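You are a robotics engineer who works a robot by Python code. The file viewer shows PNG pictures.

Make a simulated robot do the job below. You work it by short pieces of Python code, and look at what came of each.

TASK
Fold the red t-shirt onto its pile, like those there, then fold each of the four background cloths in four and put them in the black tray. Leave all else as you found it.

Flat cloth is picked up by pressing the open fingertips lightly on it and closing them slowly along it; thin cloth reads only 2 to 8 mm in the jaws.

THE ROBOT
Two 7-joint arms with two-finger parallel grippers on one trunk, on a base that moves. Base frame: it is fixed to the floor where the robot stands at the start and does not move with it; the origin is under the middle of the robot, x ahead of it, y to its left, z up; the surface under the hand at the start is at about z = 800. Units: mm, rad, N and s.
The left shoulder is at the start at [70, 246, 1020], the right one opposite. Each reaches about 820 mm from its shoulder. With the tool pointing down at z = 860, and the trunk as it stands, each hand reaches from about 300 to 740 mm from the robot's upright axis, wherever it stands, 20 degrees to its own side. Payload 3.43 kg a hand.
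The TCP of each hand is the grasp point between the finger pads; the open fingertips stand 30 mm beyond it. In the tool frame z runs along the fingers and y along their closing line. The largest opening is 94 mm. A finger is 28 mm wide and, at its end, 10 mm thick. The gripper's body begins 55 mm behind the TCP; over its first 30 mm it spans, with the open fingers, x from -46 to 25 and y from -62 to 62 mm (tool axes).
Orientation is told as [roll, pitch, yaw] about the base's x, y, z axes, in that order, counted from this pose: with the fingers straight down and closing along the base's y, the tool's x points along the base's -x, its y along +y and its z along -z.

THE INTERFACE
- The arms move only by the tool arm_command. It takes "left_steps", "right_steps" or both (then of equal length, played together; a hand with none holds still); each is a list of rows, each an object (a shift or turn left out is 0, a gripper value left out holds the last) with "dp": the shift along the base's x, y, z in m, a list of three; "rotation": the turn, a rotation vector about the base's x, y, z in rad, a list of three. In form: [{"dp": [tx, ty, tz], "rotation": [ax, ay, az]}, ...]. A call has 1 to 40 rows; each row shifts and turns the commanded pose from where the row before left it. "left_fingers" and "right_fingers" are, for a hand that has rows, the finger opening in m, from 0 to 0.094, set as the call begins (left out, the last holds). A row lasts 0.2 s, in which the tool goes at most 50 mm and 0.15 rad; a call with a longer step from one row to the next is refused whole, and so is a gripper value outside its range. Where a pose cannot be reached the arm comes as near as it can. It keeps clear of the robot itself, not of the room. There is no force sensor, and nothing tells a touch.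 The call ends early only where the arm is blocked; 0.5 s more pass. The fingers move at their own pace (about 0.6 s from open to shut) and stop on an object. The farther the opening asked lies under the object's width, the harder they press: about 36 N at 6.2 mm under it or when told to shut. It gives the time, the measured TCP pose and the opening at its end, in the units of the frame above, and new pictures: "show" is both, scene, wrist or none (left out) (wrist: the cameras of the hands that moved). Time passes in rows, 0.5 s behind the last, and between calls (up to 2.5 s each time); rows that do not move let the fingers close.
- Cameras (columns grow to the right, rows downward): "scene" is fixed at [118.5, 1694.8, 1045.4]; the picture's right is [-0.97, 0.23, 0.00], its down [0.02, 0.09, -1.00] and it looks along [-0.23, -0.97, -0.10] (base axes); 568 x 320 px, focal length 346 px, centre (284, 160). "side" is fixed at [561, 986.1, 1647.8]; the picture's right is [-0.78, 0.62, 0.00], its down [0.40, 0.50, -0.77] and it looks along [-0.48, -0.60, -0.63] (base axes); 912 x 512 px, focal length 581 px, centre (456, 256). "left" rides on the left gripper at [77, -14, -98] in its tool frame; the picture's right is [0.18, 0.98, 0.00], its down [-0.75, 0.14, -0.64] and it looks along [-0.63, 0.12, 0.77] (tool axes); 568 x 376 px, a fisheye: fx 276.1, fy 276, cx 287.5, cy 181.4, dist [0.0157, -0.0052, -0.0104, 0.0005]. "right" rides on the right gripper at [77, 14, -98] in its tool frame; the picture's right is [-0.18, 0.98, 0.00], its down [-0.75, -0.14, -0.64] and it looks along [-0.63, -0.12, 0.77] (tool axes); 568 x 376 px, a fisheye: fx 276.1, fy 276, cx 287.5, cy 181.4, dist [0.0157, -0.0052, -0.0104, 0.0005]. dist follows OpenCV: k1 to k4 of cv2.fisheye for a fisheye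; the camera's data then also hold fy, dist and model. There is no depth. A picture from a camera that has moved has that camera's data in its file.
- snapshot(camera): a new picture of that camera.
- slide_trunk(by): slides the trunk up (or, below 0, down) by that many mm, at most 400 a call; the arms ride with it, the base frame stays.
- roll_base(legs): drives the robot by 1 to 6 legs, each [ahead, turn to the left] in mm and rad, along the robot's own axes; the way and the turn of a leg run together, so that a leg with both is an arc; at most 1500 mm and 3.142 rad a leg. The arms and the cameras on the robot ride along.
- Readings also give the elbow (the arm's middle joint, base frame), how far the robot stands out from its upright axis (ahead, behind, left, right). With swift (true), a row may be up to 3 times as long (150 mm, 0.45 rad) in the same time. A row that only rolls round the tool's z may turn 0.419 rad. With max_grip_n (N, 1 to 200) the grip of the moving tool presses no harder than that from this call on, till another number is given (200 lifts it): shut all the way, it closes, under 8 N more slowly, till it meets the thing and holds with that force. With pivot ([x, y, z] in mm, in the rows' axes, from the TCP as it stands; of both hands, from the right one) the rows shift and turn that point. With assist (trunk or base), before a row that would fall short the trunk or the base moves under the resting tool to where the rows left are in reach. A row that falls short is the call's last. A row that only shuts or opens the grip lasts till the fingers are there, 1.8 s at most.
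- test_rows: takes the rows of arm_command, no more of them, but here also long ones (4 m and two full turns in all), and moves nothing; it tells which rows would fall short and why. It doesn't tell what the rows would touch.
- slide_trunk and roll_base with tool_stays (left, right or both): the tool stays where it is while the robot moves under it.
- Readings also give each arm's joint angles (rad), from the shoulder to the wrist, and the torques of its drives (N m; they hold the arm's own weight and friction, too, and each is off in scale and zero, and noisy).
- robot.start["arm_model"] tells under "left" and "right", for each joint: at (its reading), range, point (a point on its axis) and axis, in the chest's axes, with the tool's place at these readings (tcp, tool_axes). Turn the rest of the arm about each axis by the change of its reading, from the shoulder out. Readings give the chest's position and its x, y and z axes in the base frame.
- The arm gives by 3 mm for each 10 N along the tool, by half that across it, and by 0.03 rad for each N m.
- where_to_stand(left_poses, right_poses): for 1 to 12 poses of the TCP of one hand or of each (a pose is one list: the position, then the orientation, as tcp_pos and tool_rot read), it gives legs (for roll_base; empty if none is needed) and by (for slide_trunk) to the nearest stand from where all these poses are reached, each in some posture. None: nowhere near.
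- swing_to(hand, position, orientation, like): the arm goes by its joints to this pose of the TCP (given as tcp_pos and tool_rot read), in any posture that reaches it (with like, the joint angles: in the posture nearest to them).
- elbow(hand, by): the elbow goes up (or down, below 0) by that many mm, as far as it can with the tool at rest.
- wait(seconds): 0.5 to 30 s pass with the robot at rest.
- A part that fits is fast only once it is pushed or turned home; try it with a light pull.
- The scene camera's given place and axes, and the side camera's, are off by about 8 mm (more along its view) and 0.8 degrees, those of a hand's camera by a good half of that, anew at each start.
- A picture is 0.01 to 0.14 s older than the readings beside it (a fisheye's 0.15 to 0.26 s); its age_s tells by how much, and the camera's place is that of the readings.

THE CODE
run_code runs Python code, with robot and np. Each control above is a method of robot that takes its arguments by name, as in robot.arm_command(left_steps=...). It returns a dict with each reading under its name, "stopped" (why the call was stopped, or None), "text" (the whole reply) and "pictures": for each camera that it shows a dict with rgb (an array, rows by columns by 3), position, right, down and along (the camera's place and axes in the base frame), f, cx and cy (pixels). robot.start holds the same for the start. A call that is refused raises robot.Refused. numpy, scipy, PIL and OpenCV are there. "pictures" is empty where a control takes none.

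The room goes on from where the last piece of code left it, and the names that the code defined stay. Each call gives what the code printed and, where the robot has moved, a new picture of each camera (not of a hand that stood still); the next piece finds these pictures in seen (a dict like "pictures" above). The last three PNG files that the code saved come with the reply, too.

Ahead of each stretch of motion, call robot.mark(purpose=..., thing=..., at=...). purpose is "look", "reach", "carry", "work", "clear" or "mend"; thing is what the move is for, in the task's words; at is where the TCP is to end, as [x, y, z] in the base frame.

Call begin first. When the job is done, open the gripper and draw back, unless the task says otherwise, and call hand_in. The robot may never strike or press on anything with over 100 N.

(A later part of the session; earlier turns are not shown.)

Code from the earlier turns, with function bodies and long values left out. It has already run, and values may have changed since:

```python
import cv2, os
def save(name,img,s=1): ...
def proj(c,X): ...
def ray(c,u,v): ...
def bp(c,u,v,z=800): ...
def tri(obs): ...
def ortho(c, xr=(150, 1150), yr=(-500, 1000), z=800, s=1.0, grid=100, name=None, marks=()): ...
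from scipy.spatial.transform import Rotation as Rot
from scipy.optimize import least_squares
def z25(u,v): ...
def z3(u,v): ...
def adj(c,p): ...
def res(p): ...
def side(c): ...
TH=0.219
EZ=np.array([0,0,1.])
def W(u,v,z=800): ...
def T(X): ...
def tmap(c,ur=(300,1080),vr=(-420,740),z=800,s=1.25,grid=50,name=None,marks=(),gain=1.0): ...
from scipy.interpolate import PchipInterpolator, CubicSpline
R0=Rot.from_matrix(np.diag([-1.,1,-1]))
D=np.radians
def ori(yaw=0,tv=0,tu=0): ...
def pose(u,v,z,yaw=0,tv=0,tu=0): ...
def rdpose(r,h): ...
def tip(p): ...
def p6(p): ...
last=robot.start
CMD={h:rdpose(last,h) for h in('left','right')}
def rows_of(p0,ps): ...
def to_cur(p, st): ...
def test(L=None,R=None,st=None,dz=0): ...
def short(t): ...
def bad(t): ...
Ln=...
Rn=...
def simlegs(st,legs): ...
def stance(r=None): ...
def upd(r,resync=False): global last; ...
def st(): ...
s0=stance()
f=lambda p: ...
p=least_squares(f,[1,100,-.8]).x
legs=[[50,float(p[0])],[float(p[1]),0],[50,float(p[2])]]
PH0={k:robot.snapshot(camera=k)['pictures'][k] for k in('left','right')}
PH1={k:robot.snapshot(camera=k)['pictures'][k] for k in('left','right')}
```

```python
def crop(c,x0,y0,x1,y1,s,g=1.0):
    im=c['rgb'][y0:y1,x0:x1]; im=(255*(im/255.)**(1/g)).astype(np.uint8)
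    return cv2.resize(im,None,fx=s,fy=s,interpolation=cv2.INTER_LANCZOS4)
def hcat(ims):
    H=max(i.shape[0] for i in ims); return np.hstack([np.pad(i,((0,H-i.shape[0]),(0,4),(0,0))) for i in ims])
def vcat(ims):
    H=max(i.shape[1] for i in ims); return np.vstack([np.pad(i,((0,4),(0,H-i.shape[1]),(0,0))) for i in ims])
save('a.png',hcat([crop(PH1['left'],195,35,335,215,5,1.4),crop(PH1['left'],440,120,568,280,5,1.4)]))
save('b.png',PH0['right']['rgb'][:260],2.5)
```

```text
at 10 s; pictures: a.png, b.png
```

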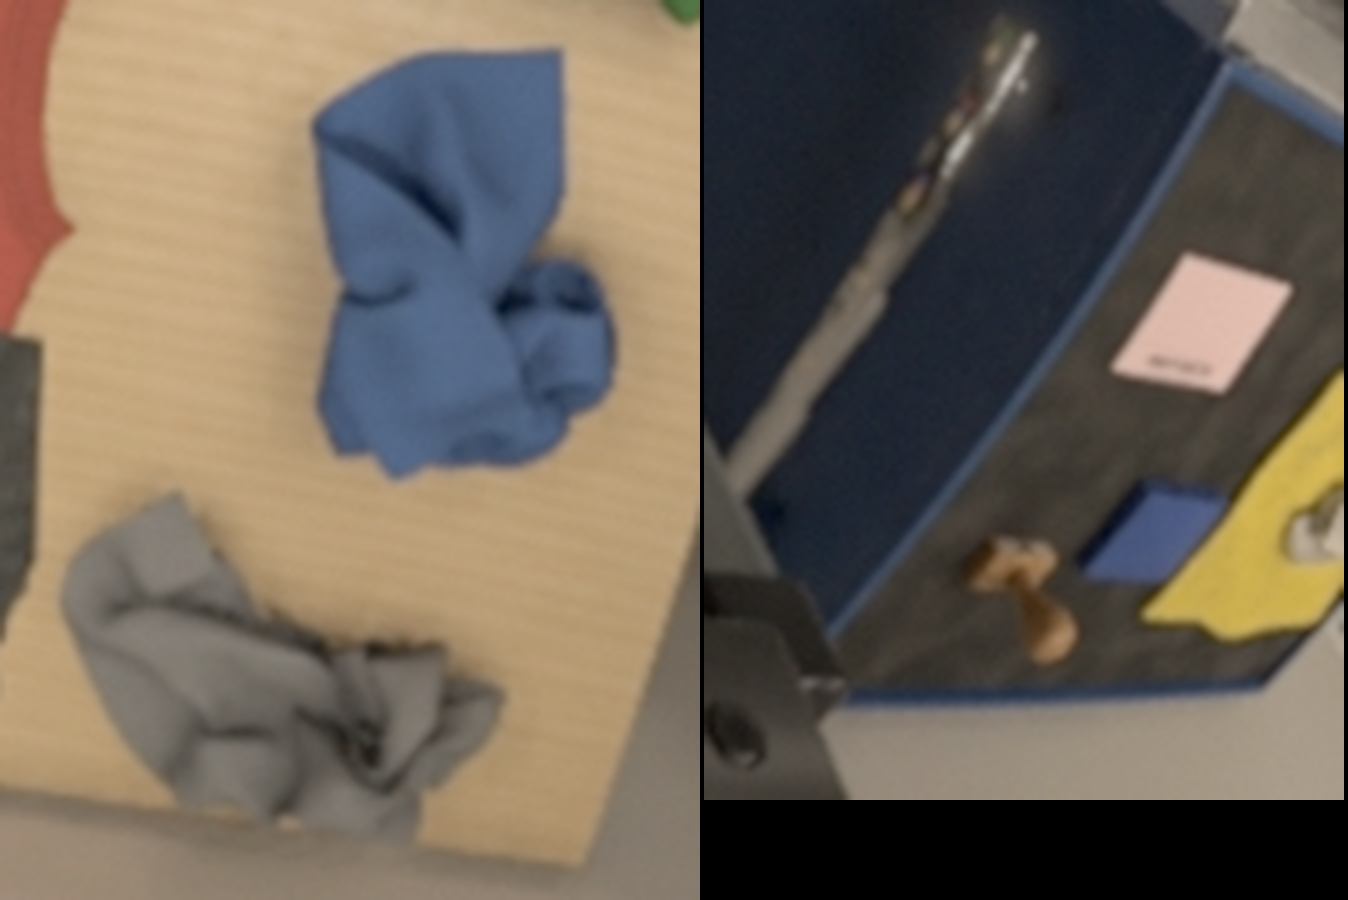

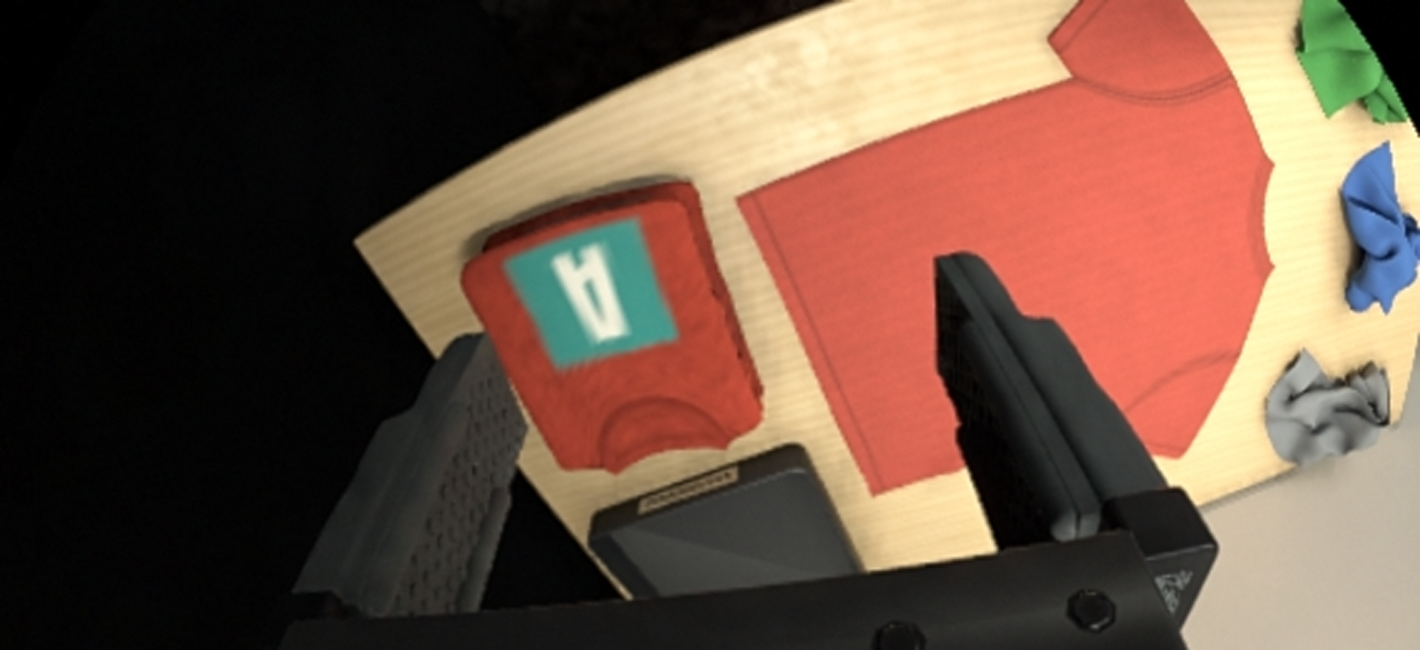

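```python
RT=Rot.from_rotvec(EZ*TH)
def par(p,yawref=0):
    tu,tv,yaw=np.degrees((RT.inv()*p[1]*R0.inv()).as_euler('XYZ'))
    yaw=(yaw-yawref+180)%360-180+yawref
    return np.array([*tip(p),yaw,tv,tu])
YREF={'left':0,'right':0}
def cur(h): return par(CMD[h],YREF[h])
def full(k,prev):
    k=list(k); return np.array([prev[i] if (i>=len(k) or k[i] is None) else k[i] for i in range(6)],float)
def plan(L=None,R=None,vmax=40,wmax=0.135,ts=None,nmin=2,ease=(1,1),n=None,lin=False):
    K={}
    for h,ks in(('left',L),('right',R)):
        if ks:
            a=[cur(h)]
            for k in ks: a.append(full(k,a[-1]))
            K[h]=np.array(a)
    def seglen(a): 
        d=np.diff(a,axis=0); return np.maximum(np.linalg.norm(d[:,:3],axis=1),D(np.linalg.norm(d[:,3:],axis=1))/wmax*vmax)+1e-3
    same=len(K)==2 and len(K['left'])==len(K['right'])
    F={}
    for h,a in K.items():
        sl=np.maximum(seglen(K['left']),seglen(K['right'])) if same else seglen(a)
        t=np.r_[0,np.cumsum(sl)]/sl.sum() if ts is None else np.array(ts)
        F[h]=(lambda x,t=t,a=a:np.stack([np.interp(x,t,a[:,i]) for i in range(6)],-1)) if lin else PchipInterpolator(t,a)
    for N in range(n or nmin,200):
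        w=np.ones(N)
        if N>=4:
            r=[.4,.75] if N>=7 else [.55]
            for i,x in enumerate(r):
                if ease[0]: w[i]=x
                if ease[1]: w[-1-i]=x
        s=np.cumsum(w)/w.sum(); out={}; ok=True
        for h in K:
            A=F[h](s); ps=[pose(*x) for x in A]; rows=rows_of(CMD[h],ps); out[h]=(ps,rows,A)
            if max(np.linalg.norm(x['dp']) for x in rows)*1000>min(vmax,49.5) or max(np.linalg.norm(x['rotation']) for x in rows)>wmax: ok=False
        if ok: return out
def go(L=None,R=None,lf=None,rf=None,force=None,dry=False,hold=0,show=None,check=True,**kw):
    pl=plan(L,R,**kw); N=len(next(iter(pl.values()))[1])
    if check or dry:
        sub=list(range(N)) if N<=40 else sorted(set(list(range(0,N,2))+[N-1]))
        t=robot.test_rows(**{h+'_steps':rows_of(CMD[h],[pl[h][0][i] for i in sub]) for h in pl})['text']
        if 'fall short' in t or dry:
            print('rows',N,t[:700]); 
            if dry: return pl
            raise RuntimeError('not in reach')
    for i0 in range(0,N,40):
        a={h+'_steps':pl[h][1][i0:i0+40]+([{'dp':[0,0,0]}]*hold if i0+40>=N else []) for h in pl}
        if i0==0:
            if lf is not None: a['left_fingers']=lf/1000
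            if rf is not None: a['right_fingers']=rf/1000
            if force is not None: a['max_grip_n']=force
        if show: a['show']=show
        r=upd(robot.arm_command(**a))
        if r['stopped']:
            print('STOPPED',r['stopped']); upd(r,True); raise RuntimeError('stopped')
    for h in pl: CMD[h]=pl[h][0][-1]; YREF[h]=pl[h][2][-1][3]
    return r
def mark(purpose,thing,k):
    robot.mark(purpose=purpose,thing=thing,at=[round(float(x),1) for x in pose(*k)[0]])
def snap(k):
    c=robot.snapshot(camera=k)['pictures'][k]
    return side(c) if k=='side' else c
np.set_printoptions(suppress=True,precision=2)
print(cur('left'),cur('right'))
mark('reach','red t-shirt (near sleeve and hem corner)',(385,284,802,-90))
go([(500,420,1010,-45,0,0),(410,305,870,-85),(386,285,826,-90)],[(505,10,1000,45,0,0),(484,-58,870,85),(478,-63,826,90)],lf=40,rf=40,vmax=48)
st()
```

```text
[ 545.98  561.29 1233.3     0.17    0.     -0.  ] [ 503.7   155.58 1205.6     0.23    0.06   -0.  ]
left tip [385.2 285.4 823.8] cmd [386. 285. 826.] rot err 0.002 grip 40.3 q [ 2.1  -0.31  0.27  2.38  0.18  0.38 -1.53]
right tip [478.2 -64.4 824.9] cmd [478. -63. 826.] rot err 0.002 grip 39.7 q [ 1.99  0.39  0.33  2.19 -1.76 -0.57  0.31]
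stance [147.46 131.81   0.  ] chest z 1256.5 stopped None t 14.9
at 15 s; pictures: scene, right, left, side
```

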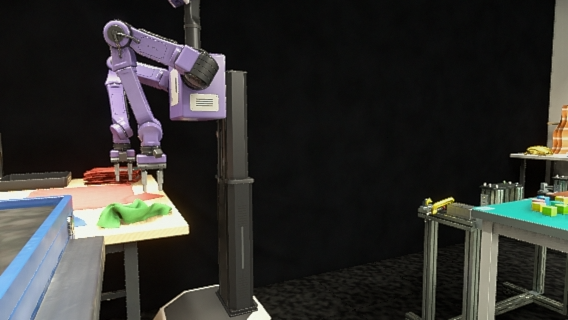

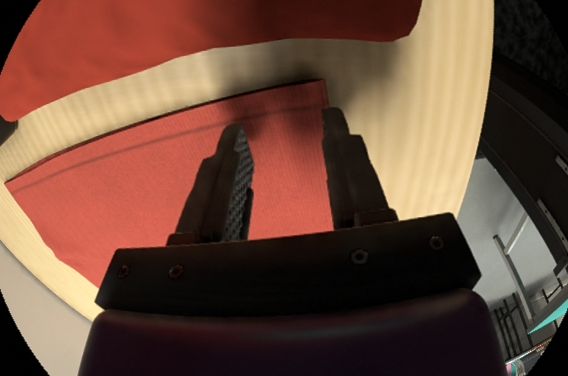

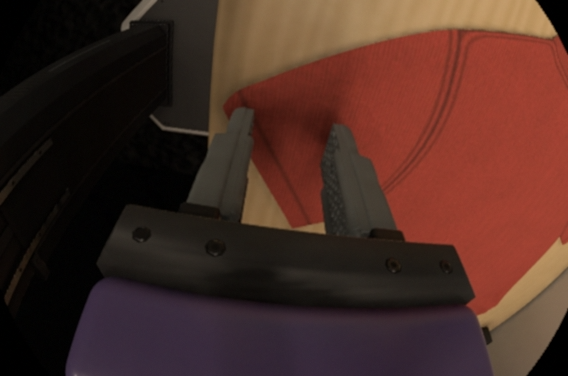

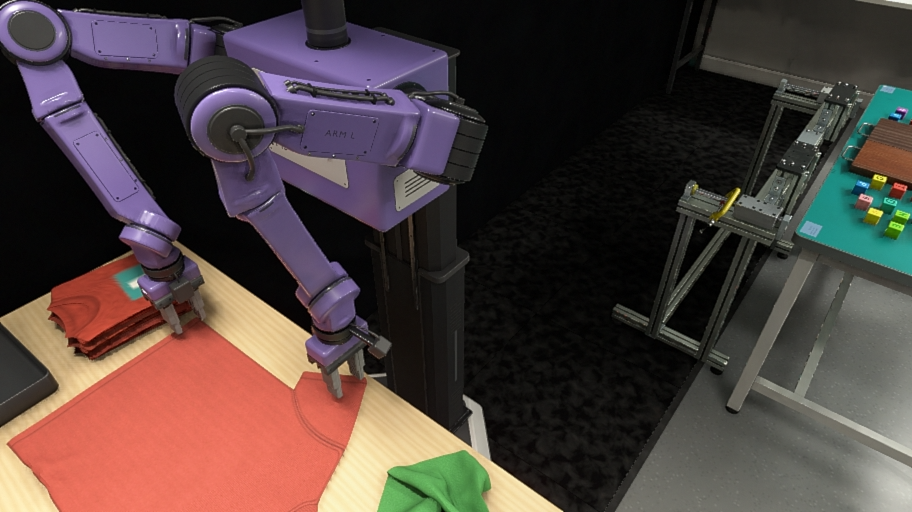

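```python
def foot(im,k,w,ur,vr,s,col=(255,255,255)):
    p=pose(*k); R=p[1].as_matrix(); c=p[0]+30*R[:,2]
    for sg in(-1,1):
        q=[T(c+R[:,0]*a+R[:,1]*sg*(w/2+b)) for a,b in((-14,0),(14,0),(14,10),(-14,10))]
        cv2.polylines(im,[np.array([[(vr[1]-x[1])*s,(ur[1]-x[0])*s] for x in q]).round().astype(np.int32)],True,col,1)
    return im
def near(c,k,w,z=802,r=90,s=3,gain=1.4,grid=20):
    ur=(k[0]-r,k[0]+r); vr=(k[1]-r,k[1]+r)
    return foot(tmap(c,ur,vr,z,s,grid,gain=gain),k,w,ur,vr,s)
save('a.png',hcat([near(seen['left'],(385,285,802,-90),40),near(seen['right'],(478,-64,802,90),40)]))
```

```text
at 15 s; pictures: a.png
```

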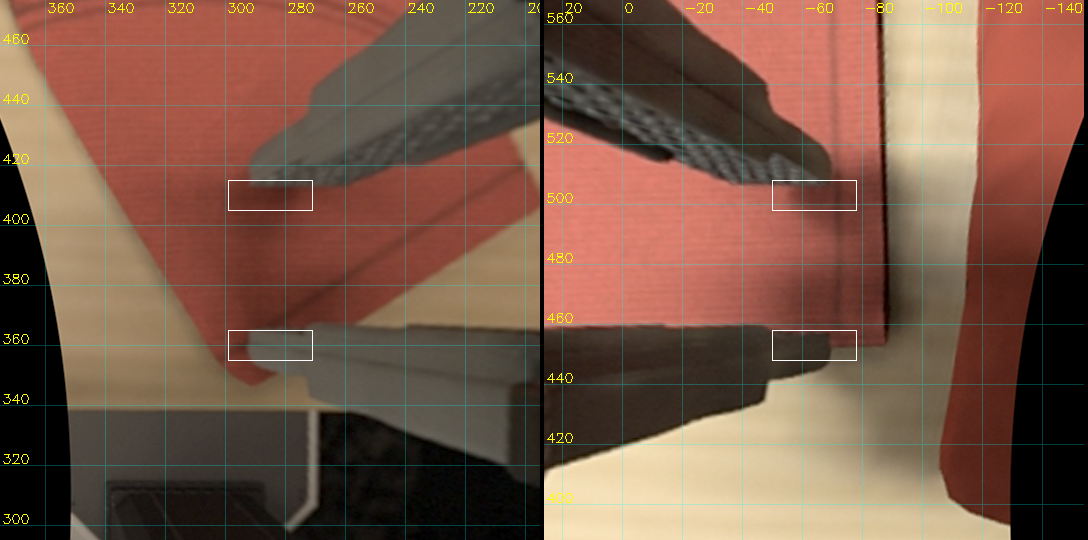

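```python
tq0={h:np.array(last[h+'_joint torques']) for h in('left','right')}
go([(385,286,801.5)],[(481,-63,800.5)],vmax=10)
st()
for h in tq0: print(h,np.array(last[h+'_joint torques'])-tq0[h])
```

```text
left tip [385.5 284.8 802. ] cmd [385.  286.  801.5] rot err 0.002 grip 40.3 q [ 1.99 -0.27  0.25  2.33  0.23  0.42 -1.65]
right tip [480.6 -64.6 801.3] cmd [481.  -63.  800.5] rot err 0.005 grip 39.9 q [ 1.91  0.38  0.34  2.12 -1.82 -0.57  0.35]
stance [147.46 131.81   0.  ] chest z 1257.7 stopped None t 15.9
left [-2.31 -0.89  0.47  0.11  0.1  -0.22 -0.03]
right [-2.61 -0.2  -0.93 -0.41 -0.02  0.31 -0.01]
at 16 s; pictures: scene, right, left, side
```

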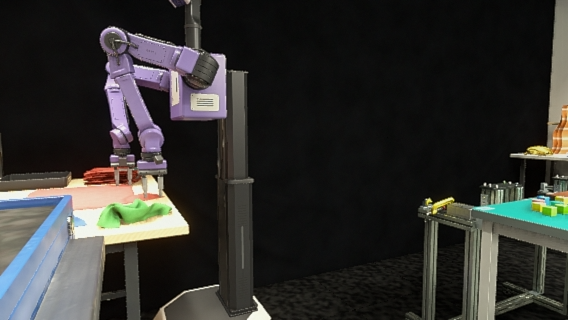

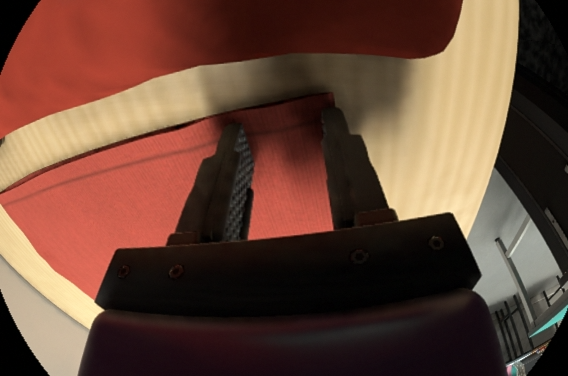

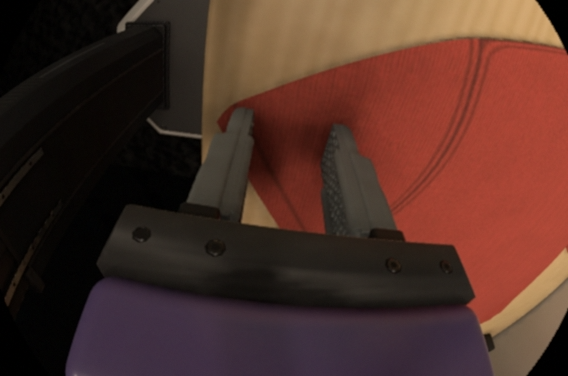

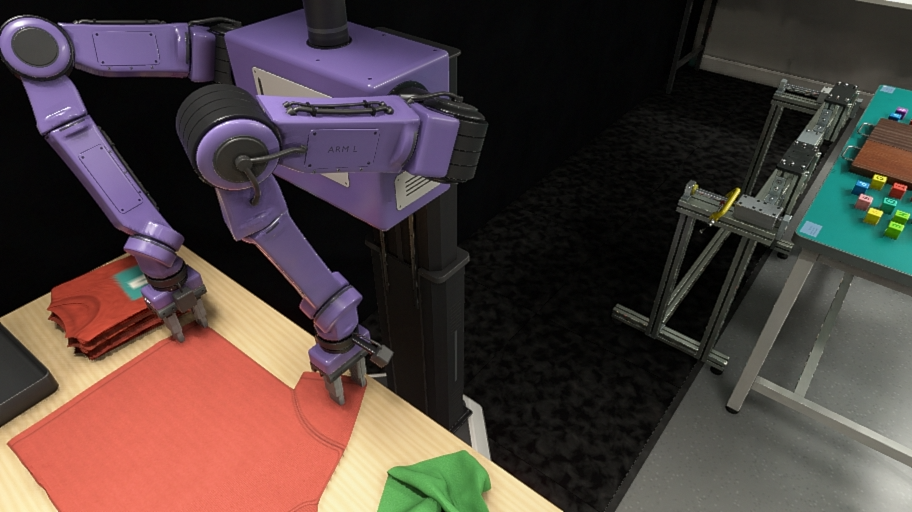

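```python
def grip(lf=None,rf=None,force=None,n=1):
    a={}
    if lf is not None: a['left_steps']=[{'dp':[0,0,0]}]*n; a['left_fingers']=lf/1000
    if rf is not None: a['right_steps']=[{'dp':[0,0,0]}]*n; a['right_fingers']=rf/1000
    if force is not None: a['max_grip_n']=force
    return upd(robot.arm_command(**a))
grip(0,0,30); st()
```

```text
left tip [385.2 285.1 801.9] cmd [385.  286.  801.5] rot err 0.007 grip 3.8 q [ 1.99 -0.27  0.25  2.33  0.22  0.43 -1.65]
right tip [481.9 -63.4 803. ] cmd [481.  -63.  800.5] rot err 0.007 grip 3.5 q [ 1.92  0.39  0.34  2.12 -1.83 -0.56  0.34]
stance [147.46 131.81   0.  ] chest z 1257.1 stopped None t 19.6
at 20 s; pictures: scene, right, left, side
```

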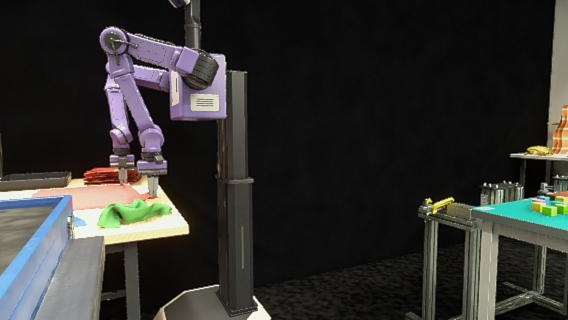

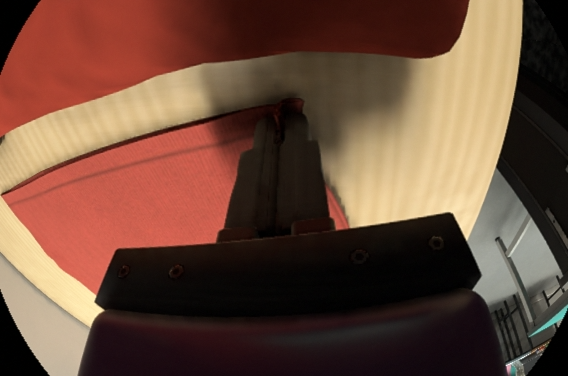

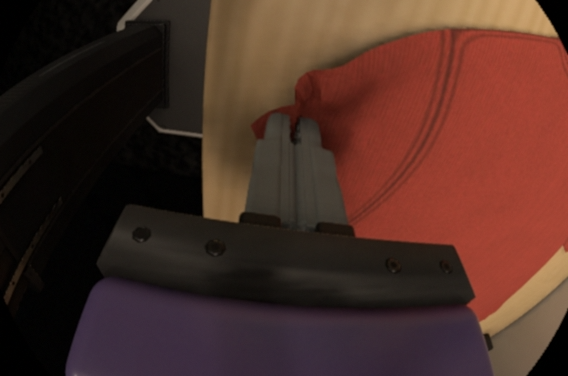

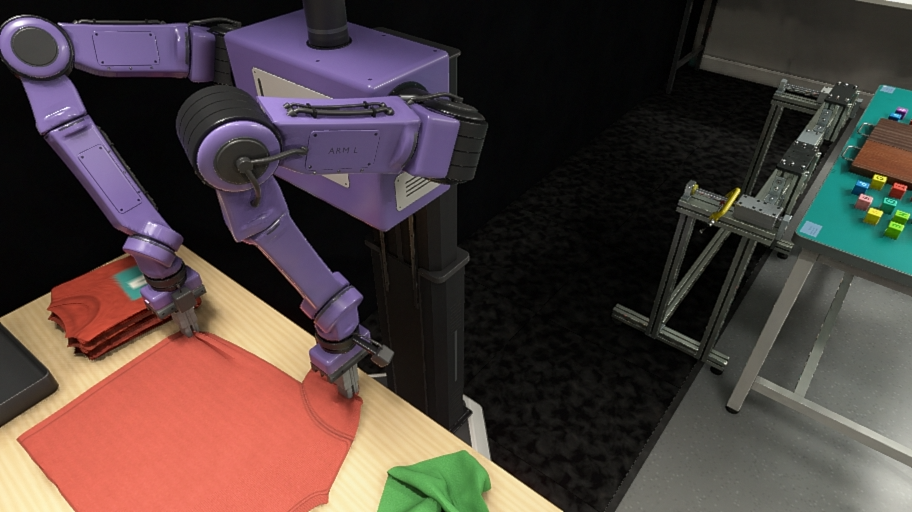

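```python
a=tmap(side(seen['side']),ur=(330,880),vr=(-130,450),s=1.3)
b=tmap(seen['left'],ur=(330,880),vr=(-130,450),s=1.3,gain=1.4)
save('a.png',hcat([a,b]))
```

```text
at 20 s; pictures: a.png
```

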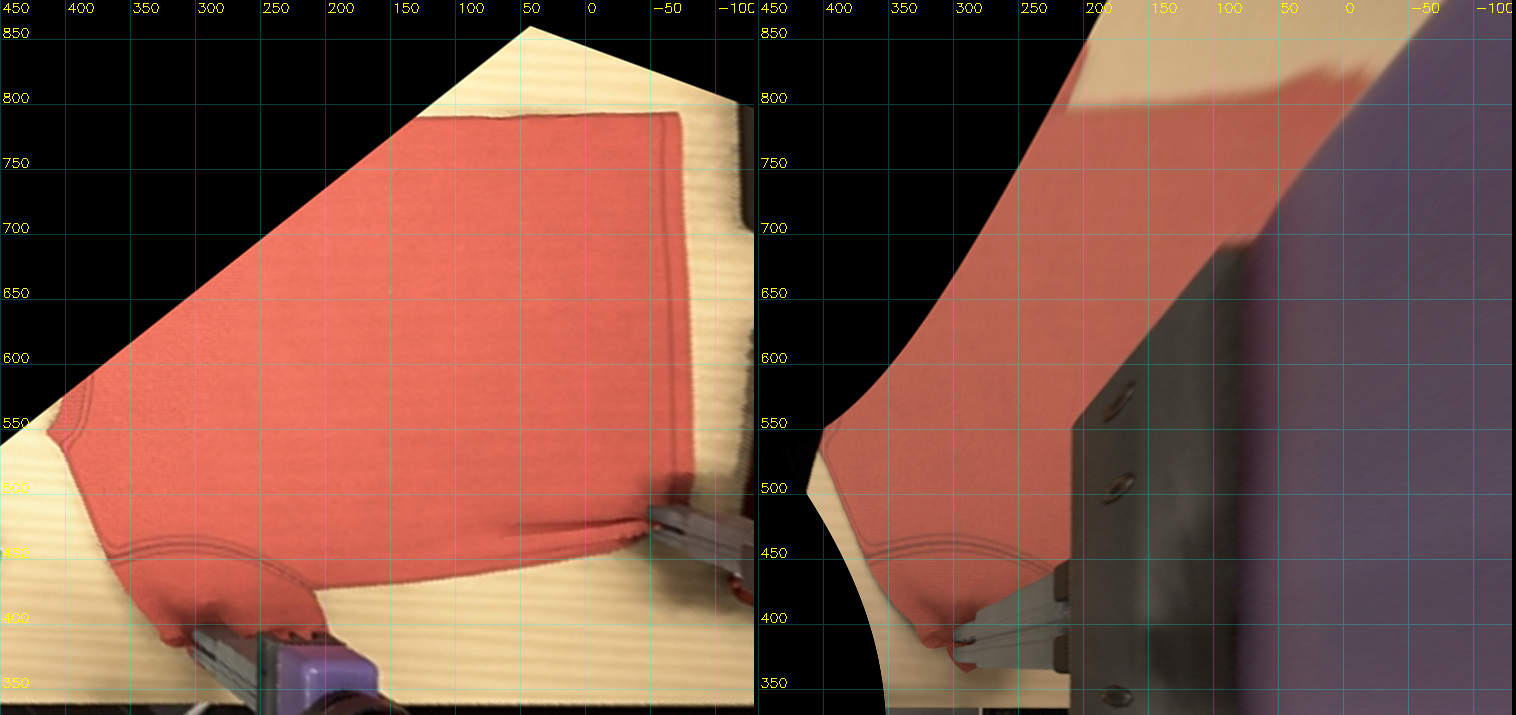

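```python
mark('work','red t-shirt (fold near side in)',(635,286,818,-90,33))
go([(395,286,825,-90,0),(435,286,868,-90,3),(514,286,908,-90,13),(592,286,870,-90,26),(635,286,819,-90,33)],
   [(483,-63,812,90,0),(493,-63,826,90,3),(518,-63,838,90,13),(541,-63,831,90,26),(552,-63,818,90,33)],vmax=24)
st()
```

```text
left tip [634.9 286.3 815.8] cmd [635. 286. 819.] rot err 0.002 grip 3.6 q [ 1.52 -0.14  0.07  0.73  0.49 -1.62 -0.93]
right tip [552.5 -64.1 816.5] cmd [552. -63. 818.] rot err 0.004 grip 3.5 q [ 1.63  0.38  0.63  1.36 -0.4  -1.37 -0.66]
stance [147.46 131.81   0.  ] chest z 1258.5 stopped None t 24.0
at 24 s; pictures: scene, right, left, side
```

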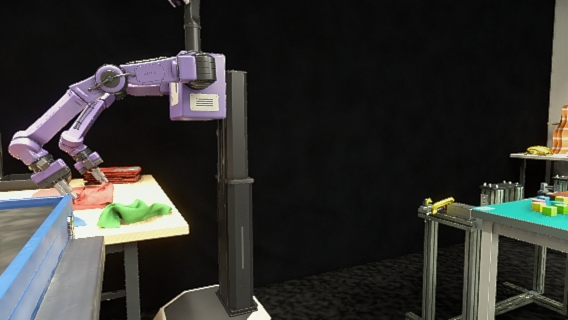

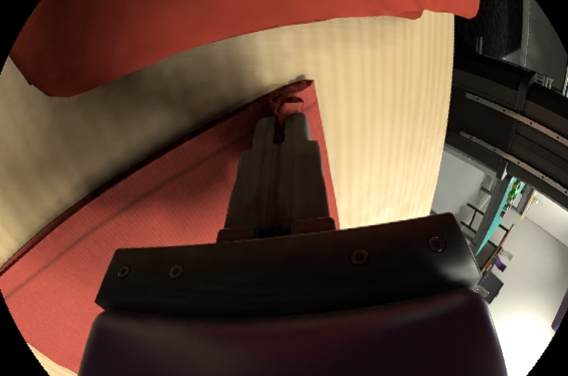

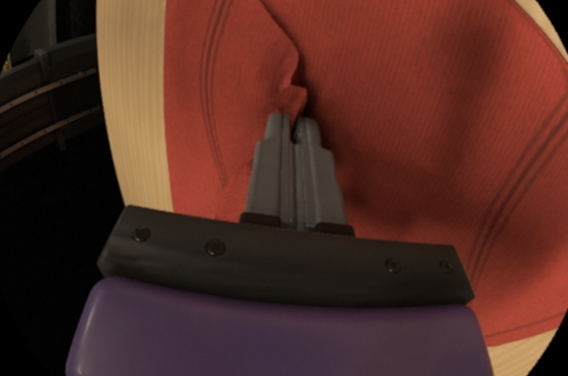

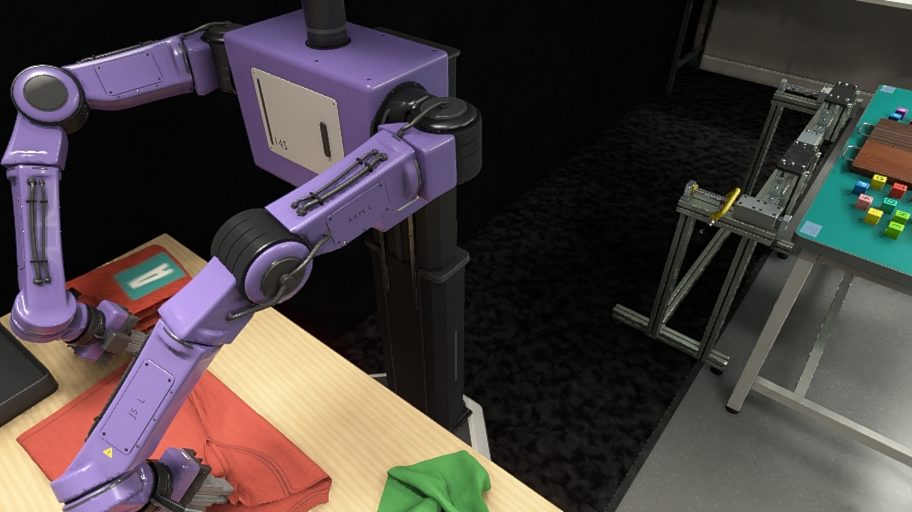

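```python
a=tmap(side(seen['side']),ur=(430,830),vr=(-130,450),s=1.3,z=804)
b=tmap(seen['left'],ur=(430,830),vr=(-130,450),s=1.3,gain=1.4,z=804)
c=tmap(seen['right'],ur=(430,830),vr=(-130,450),s=1.3,gain=1.4,z=804)
save('a.png',vcat([hcat([a,b]),hcat([c,crop(seen['right'],220,60,350,150,5,1.5)])]))
```

```text
at 24 s; pictures: a.png
```

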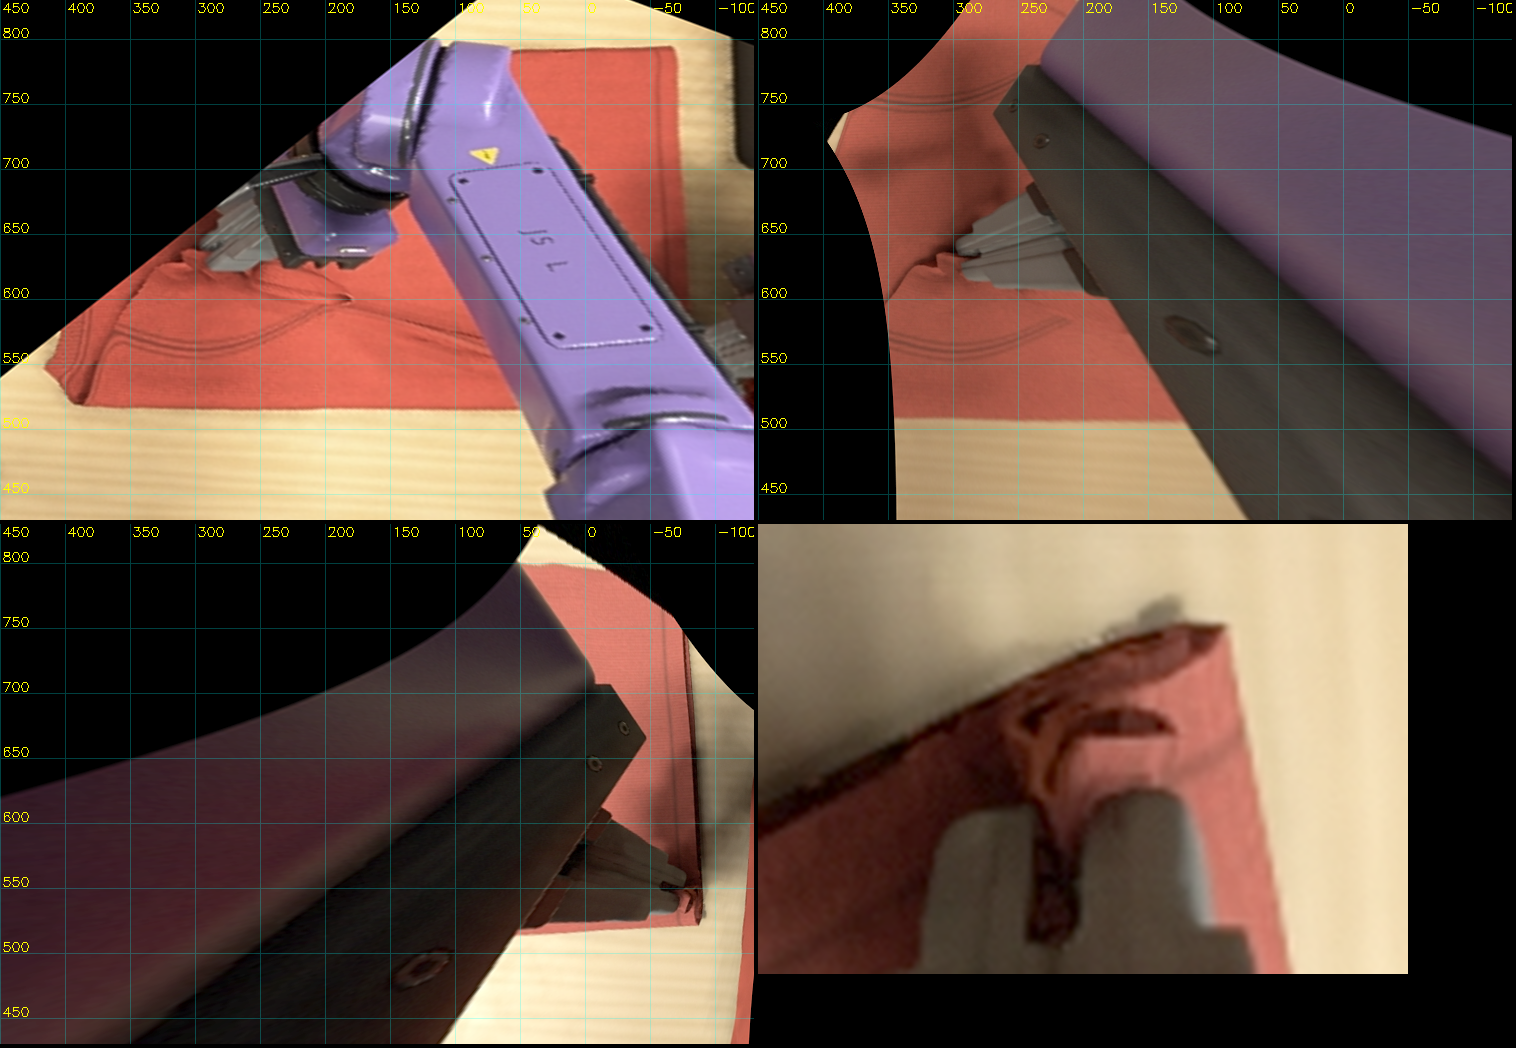

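```python
mark('clear','red t-shirt',(640,286,822,-90,26))
go([(640,286,821,-90,26)],[(556,-63,820,90,26)],lf=26,rf=26,vmax=10,hold=1)
st()
save('a.png',hcat([crop(seen['left'],200,20,380,170,4,1.5),crop(seen['right'],200,20,380,170,4,1.5)]))
```

```text
left tip [638.7 285.8 818.8] cmd [640. 286. 821.] rot err 0.001 grip 26.6 q [ 1.66 -0.16  0.05  0.97  0.42 -1.35 -1.05]
right tip [557.3 -63.1 819.2] cmd [556. -63. 820.] rot err 0.005 grip 26.6 q [ 1.7   0.41  0.6   1.49 -0.54 -1.2  -0.64]
stance [147.46 131.81   0.  ] chest z 1258.5 stopped None t 25.2
at 25 s; pictures: scene, right, left, side, a.png
```

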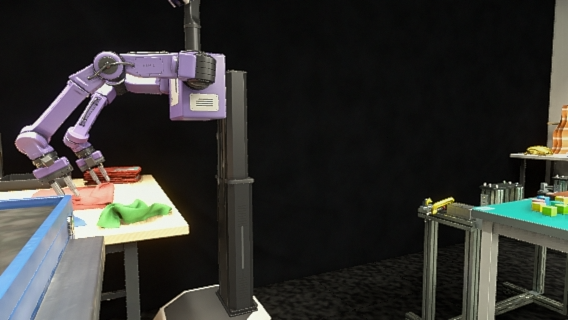

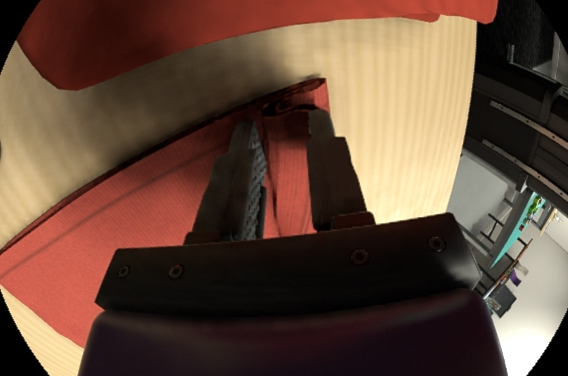

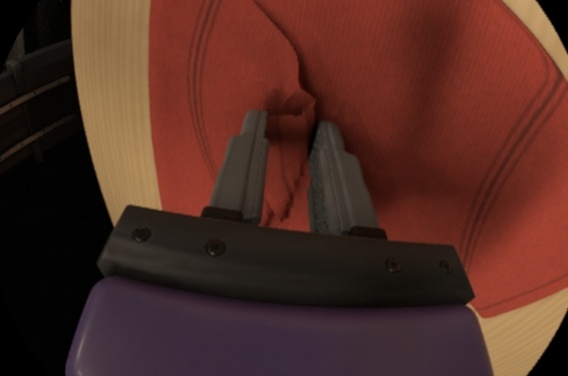

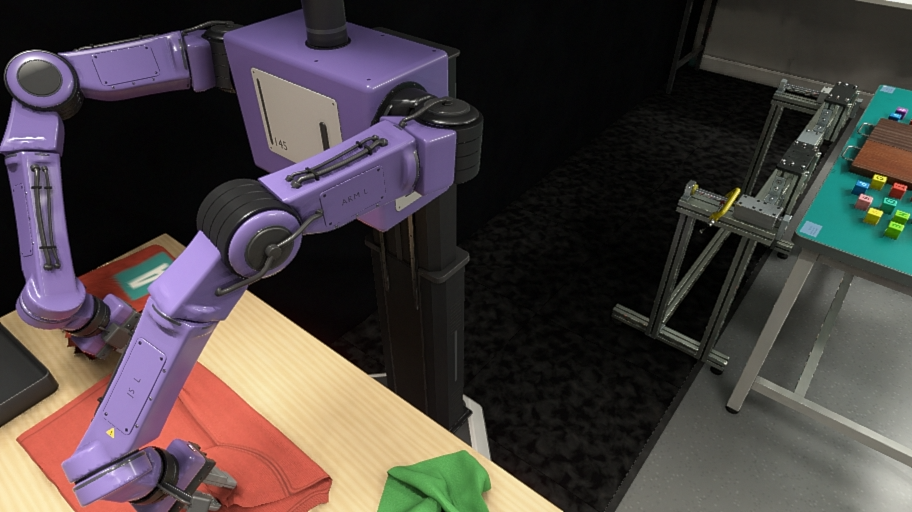

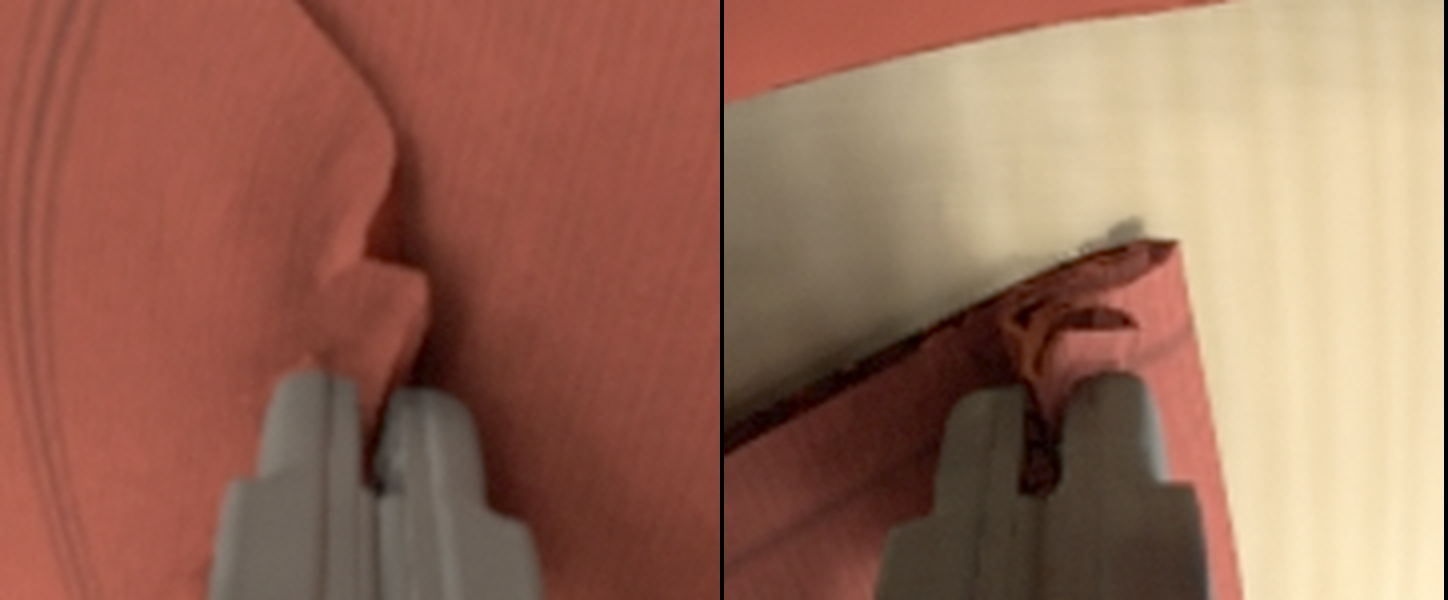

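```python
a=hcat([crop(seen['left'],200,50,380,240,4,1.6),crop(seen['right'],200,50,380,240,4,1.6)])
save('a.png',a)
save('b.png',hcat([near(seen['left'],(640,270,808,-90),26,z=808,r=90,s=3.5),near(seen['right'],(556,-40,808,90),26,z=808,r=90,s=3.5)]))
```

```text
at 25 s; pictures: a.png, b.png
```

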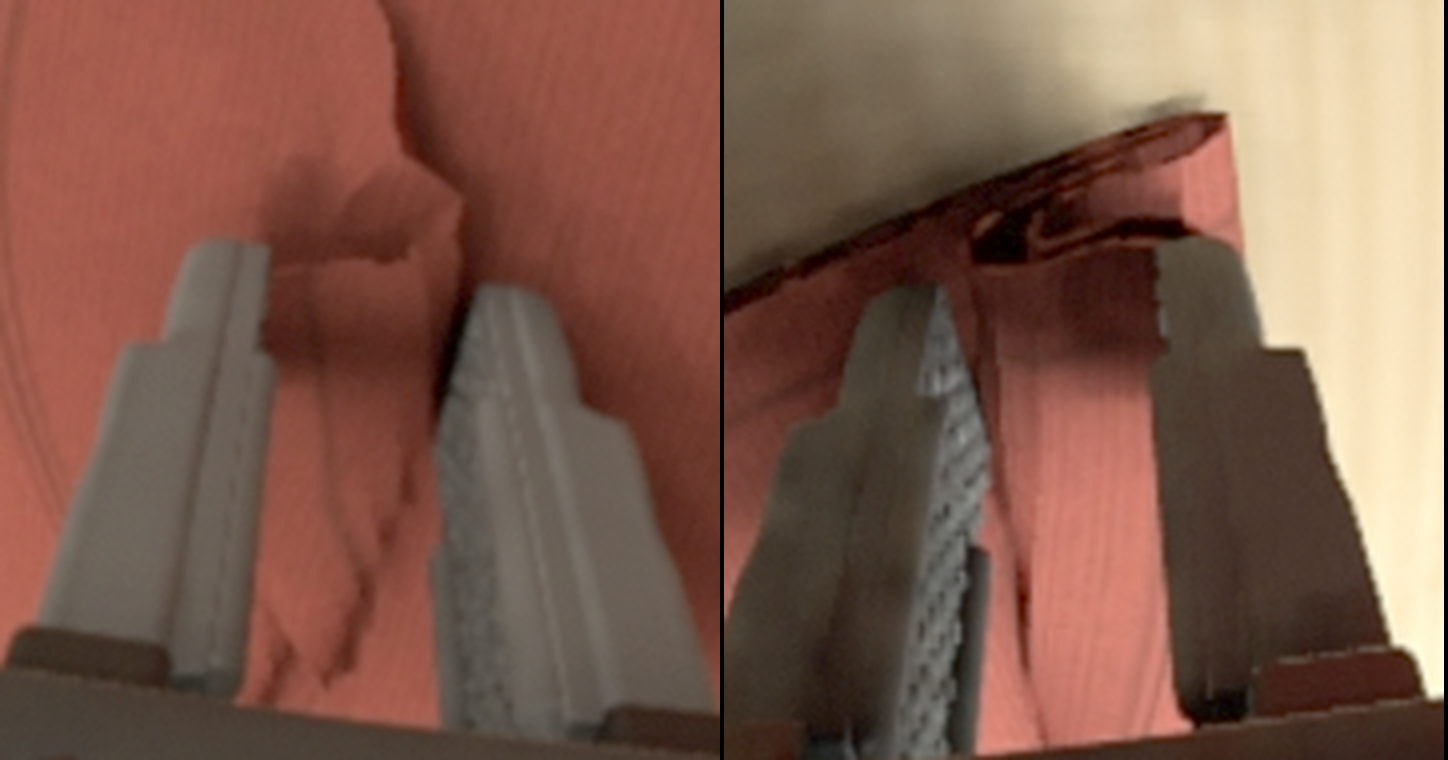

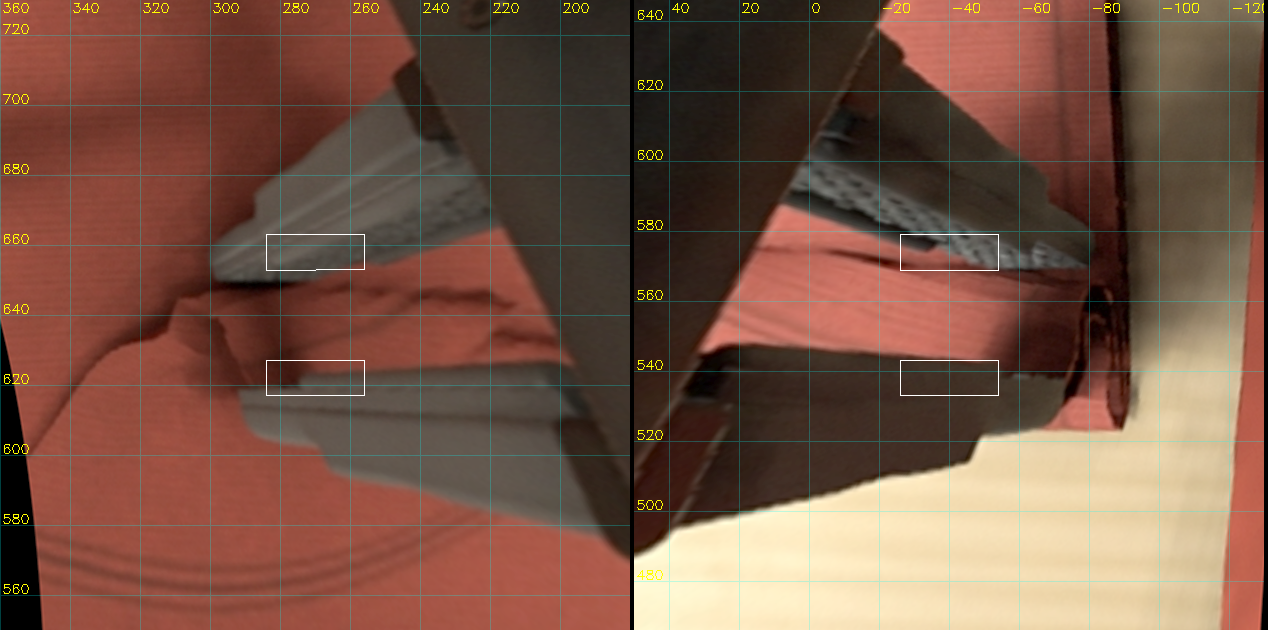

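```python
mark('work','red t-shirt (stroke the folded side flat)',(725,280,835,-90,0))
go([(634,284,820,-90,8),(631,282,810.5,-90,0),(660,282,810.3),(705,282,810),(725,282,835)],
   [(554,-63,819,90,8),(554,-63,810,90,0),(583,-63,809.3),(628,-63,809),(648,-63,835)],lf=52,rf=52,vmax=16)
st()
```

```text
left tip [724.4 282.3 832.3] cmd [725. 282. 835.] rot err 0.004 grip 51.5 q [ 1.82 -0.22 -0.    1.14  0.3  -0.78 -1.24]
right tip [648.6 -64.8 835. ] cmd [648. -63. 835.] rot err 0.004 grip 52.5 q [ 1.86  0.39  0.52  1.59 -0.96 -0.78 -0.51]
stance [147.46 131.81   0.  ] chest z 1258.5 stopped None t 29.1
at 29 s; pictures: scene, right, left, side
```

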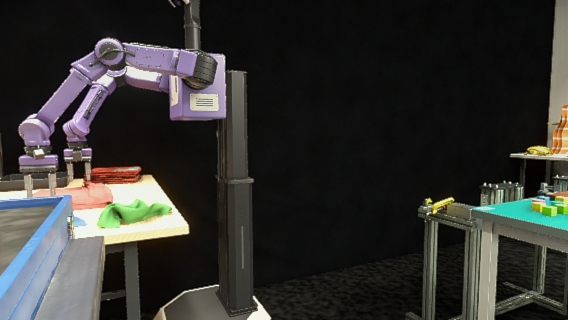

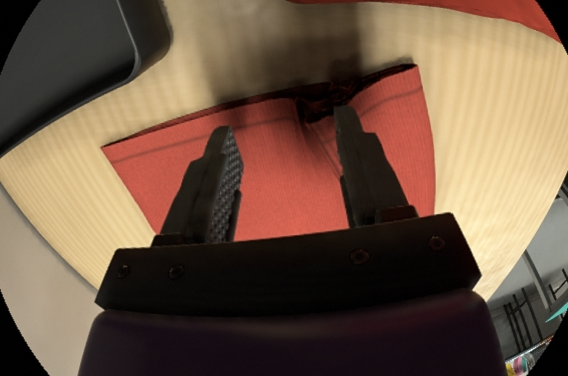

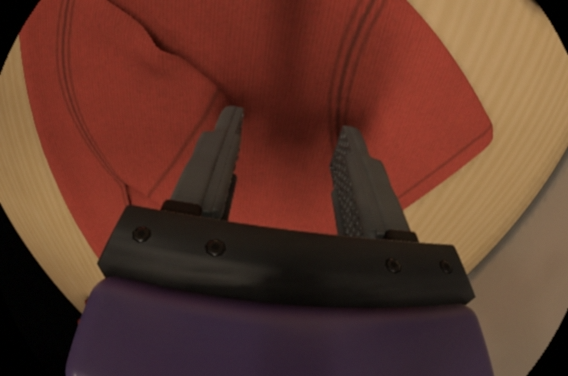

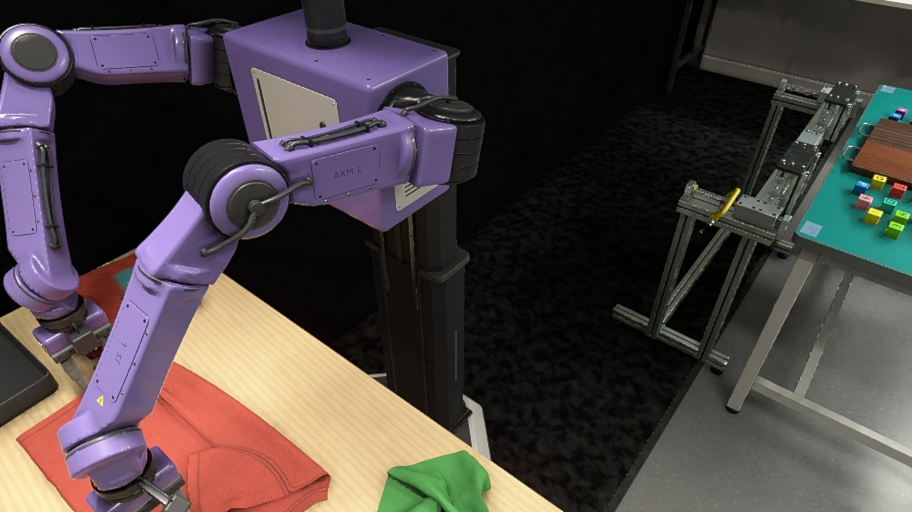

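```python
a=tmap(side(seen['side']),ur=(480,920),vr=(-130,450),s=1.3,z=804)
b=tmap(seen['left'],ur=(480,920),vr=(-130,450),s=1.3,gain=1.4,z=804)
c=tmap(seen['right'],ur=(480,920),vr=(-130,450),s=1.3,gain=1.4,z=804)
save('a.png',vcat([hcat([a,b]),hcat([c,crop(seen['right'],270,50,450,190,4,1.7)])]))
```

```text
at 29 s; pictures: a.png
```

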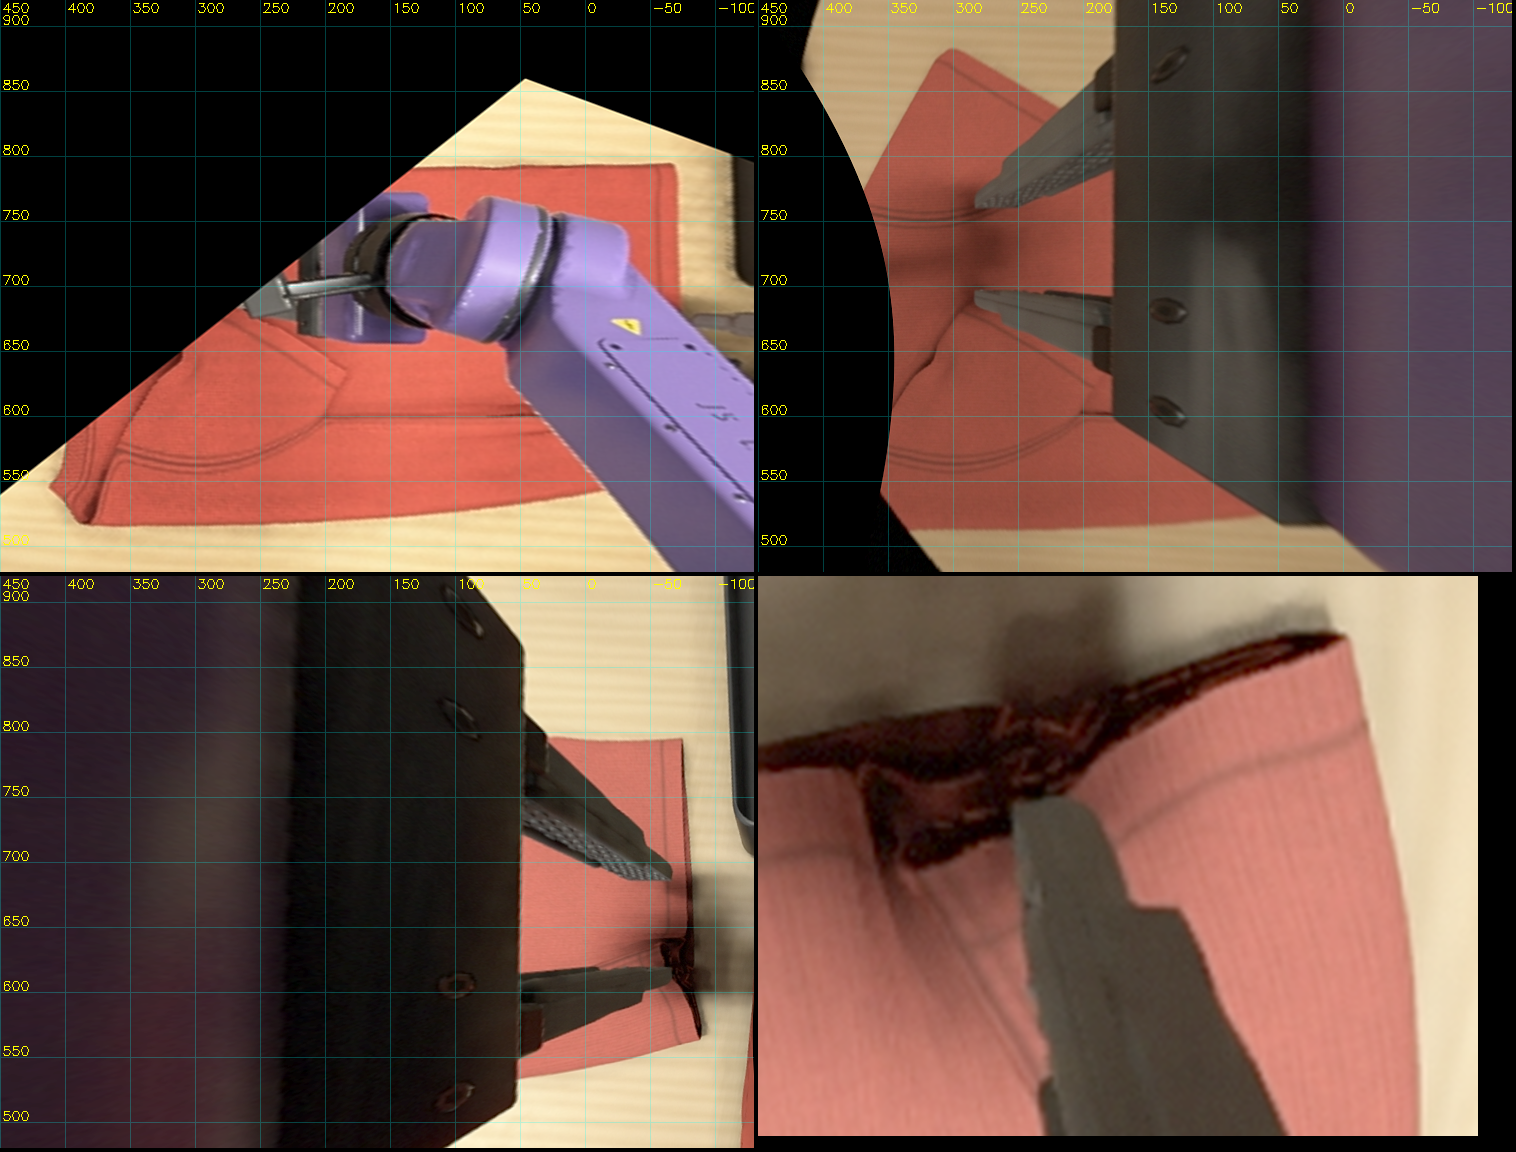

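```python
mark('mend','red t-shirt (pull the wrinkle out of the hem)',(536,-68,803,90,0))
go(None,[(600,-64,838),(578,-66,820),(578,-66,803)],rf=4,vmax=20)
st()
go(None,[(536,-69,803)],vmax=9)
go(None,[(536,-69,825),(580,-62,850),(640,-55,850)],rf=36,vmax=30)
st()
```

```text
left tip [723.8 281.7 832.6] cmd [725. 282. 835.] rot err 0.004 grip 51.5 q [ 1.82 -0.22 -0.    1.15  0.3  -0.77 -1.24]
right tip [577.3 -66.7 804.1] cmd [578. -66. 803.] rot err 0.006 grip 3.7 q [ 1.9   0.32  0.36  1.82 -1.24 -0.52 -0.27]
stance [147.36 131.83   0.  ] chest z 1257.9 stopped None t 31.0
left tip [724.4 281.9 832.1] cmd [725. 282. 835.] rot err 0.004 grip 51.5 q [ 1.82 -0.22 -0.    1.15  0.3  -0.77 -1.24]
right tip [639.7 -56.4 848.9] cmd [640. -55. 850.] rot err 0.006 grip 36.1 q [ 1.91  0.37  0.5   1.65 -0.94 -0.77 -0.48]
stance [147.46 131.81   0.  ] chest z 1258.7 stopped None t 34.6
at 35 s; pictures: scene, right, side
```

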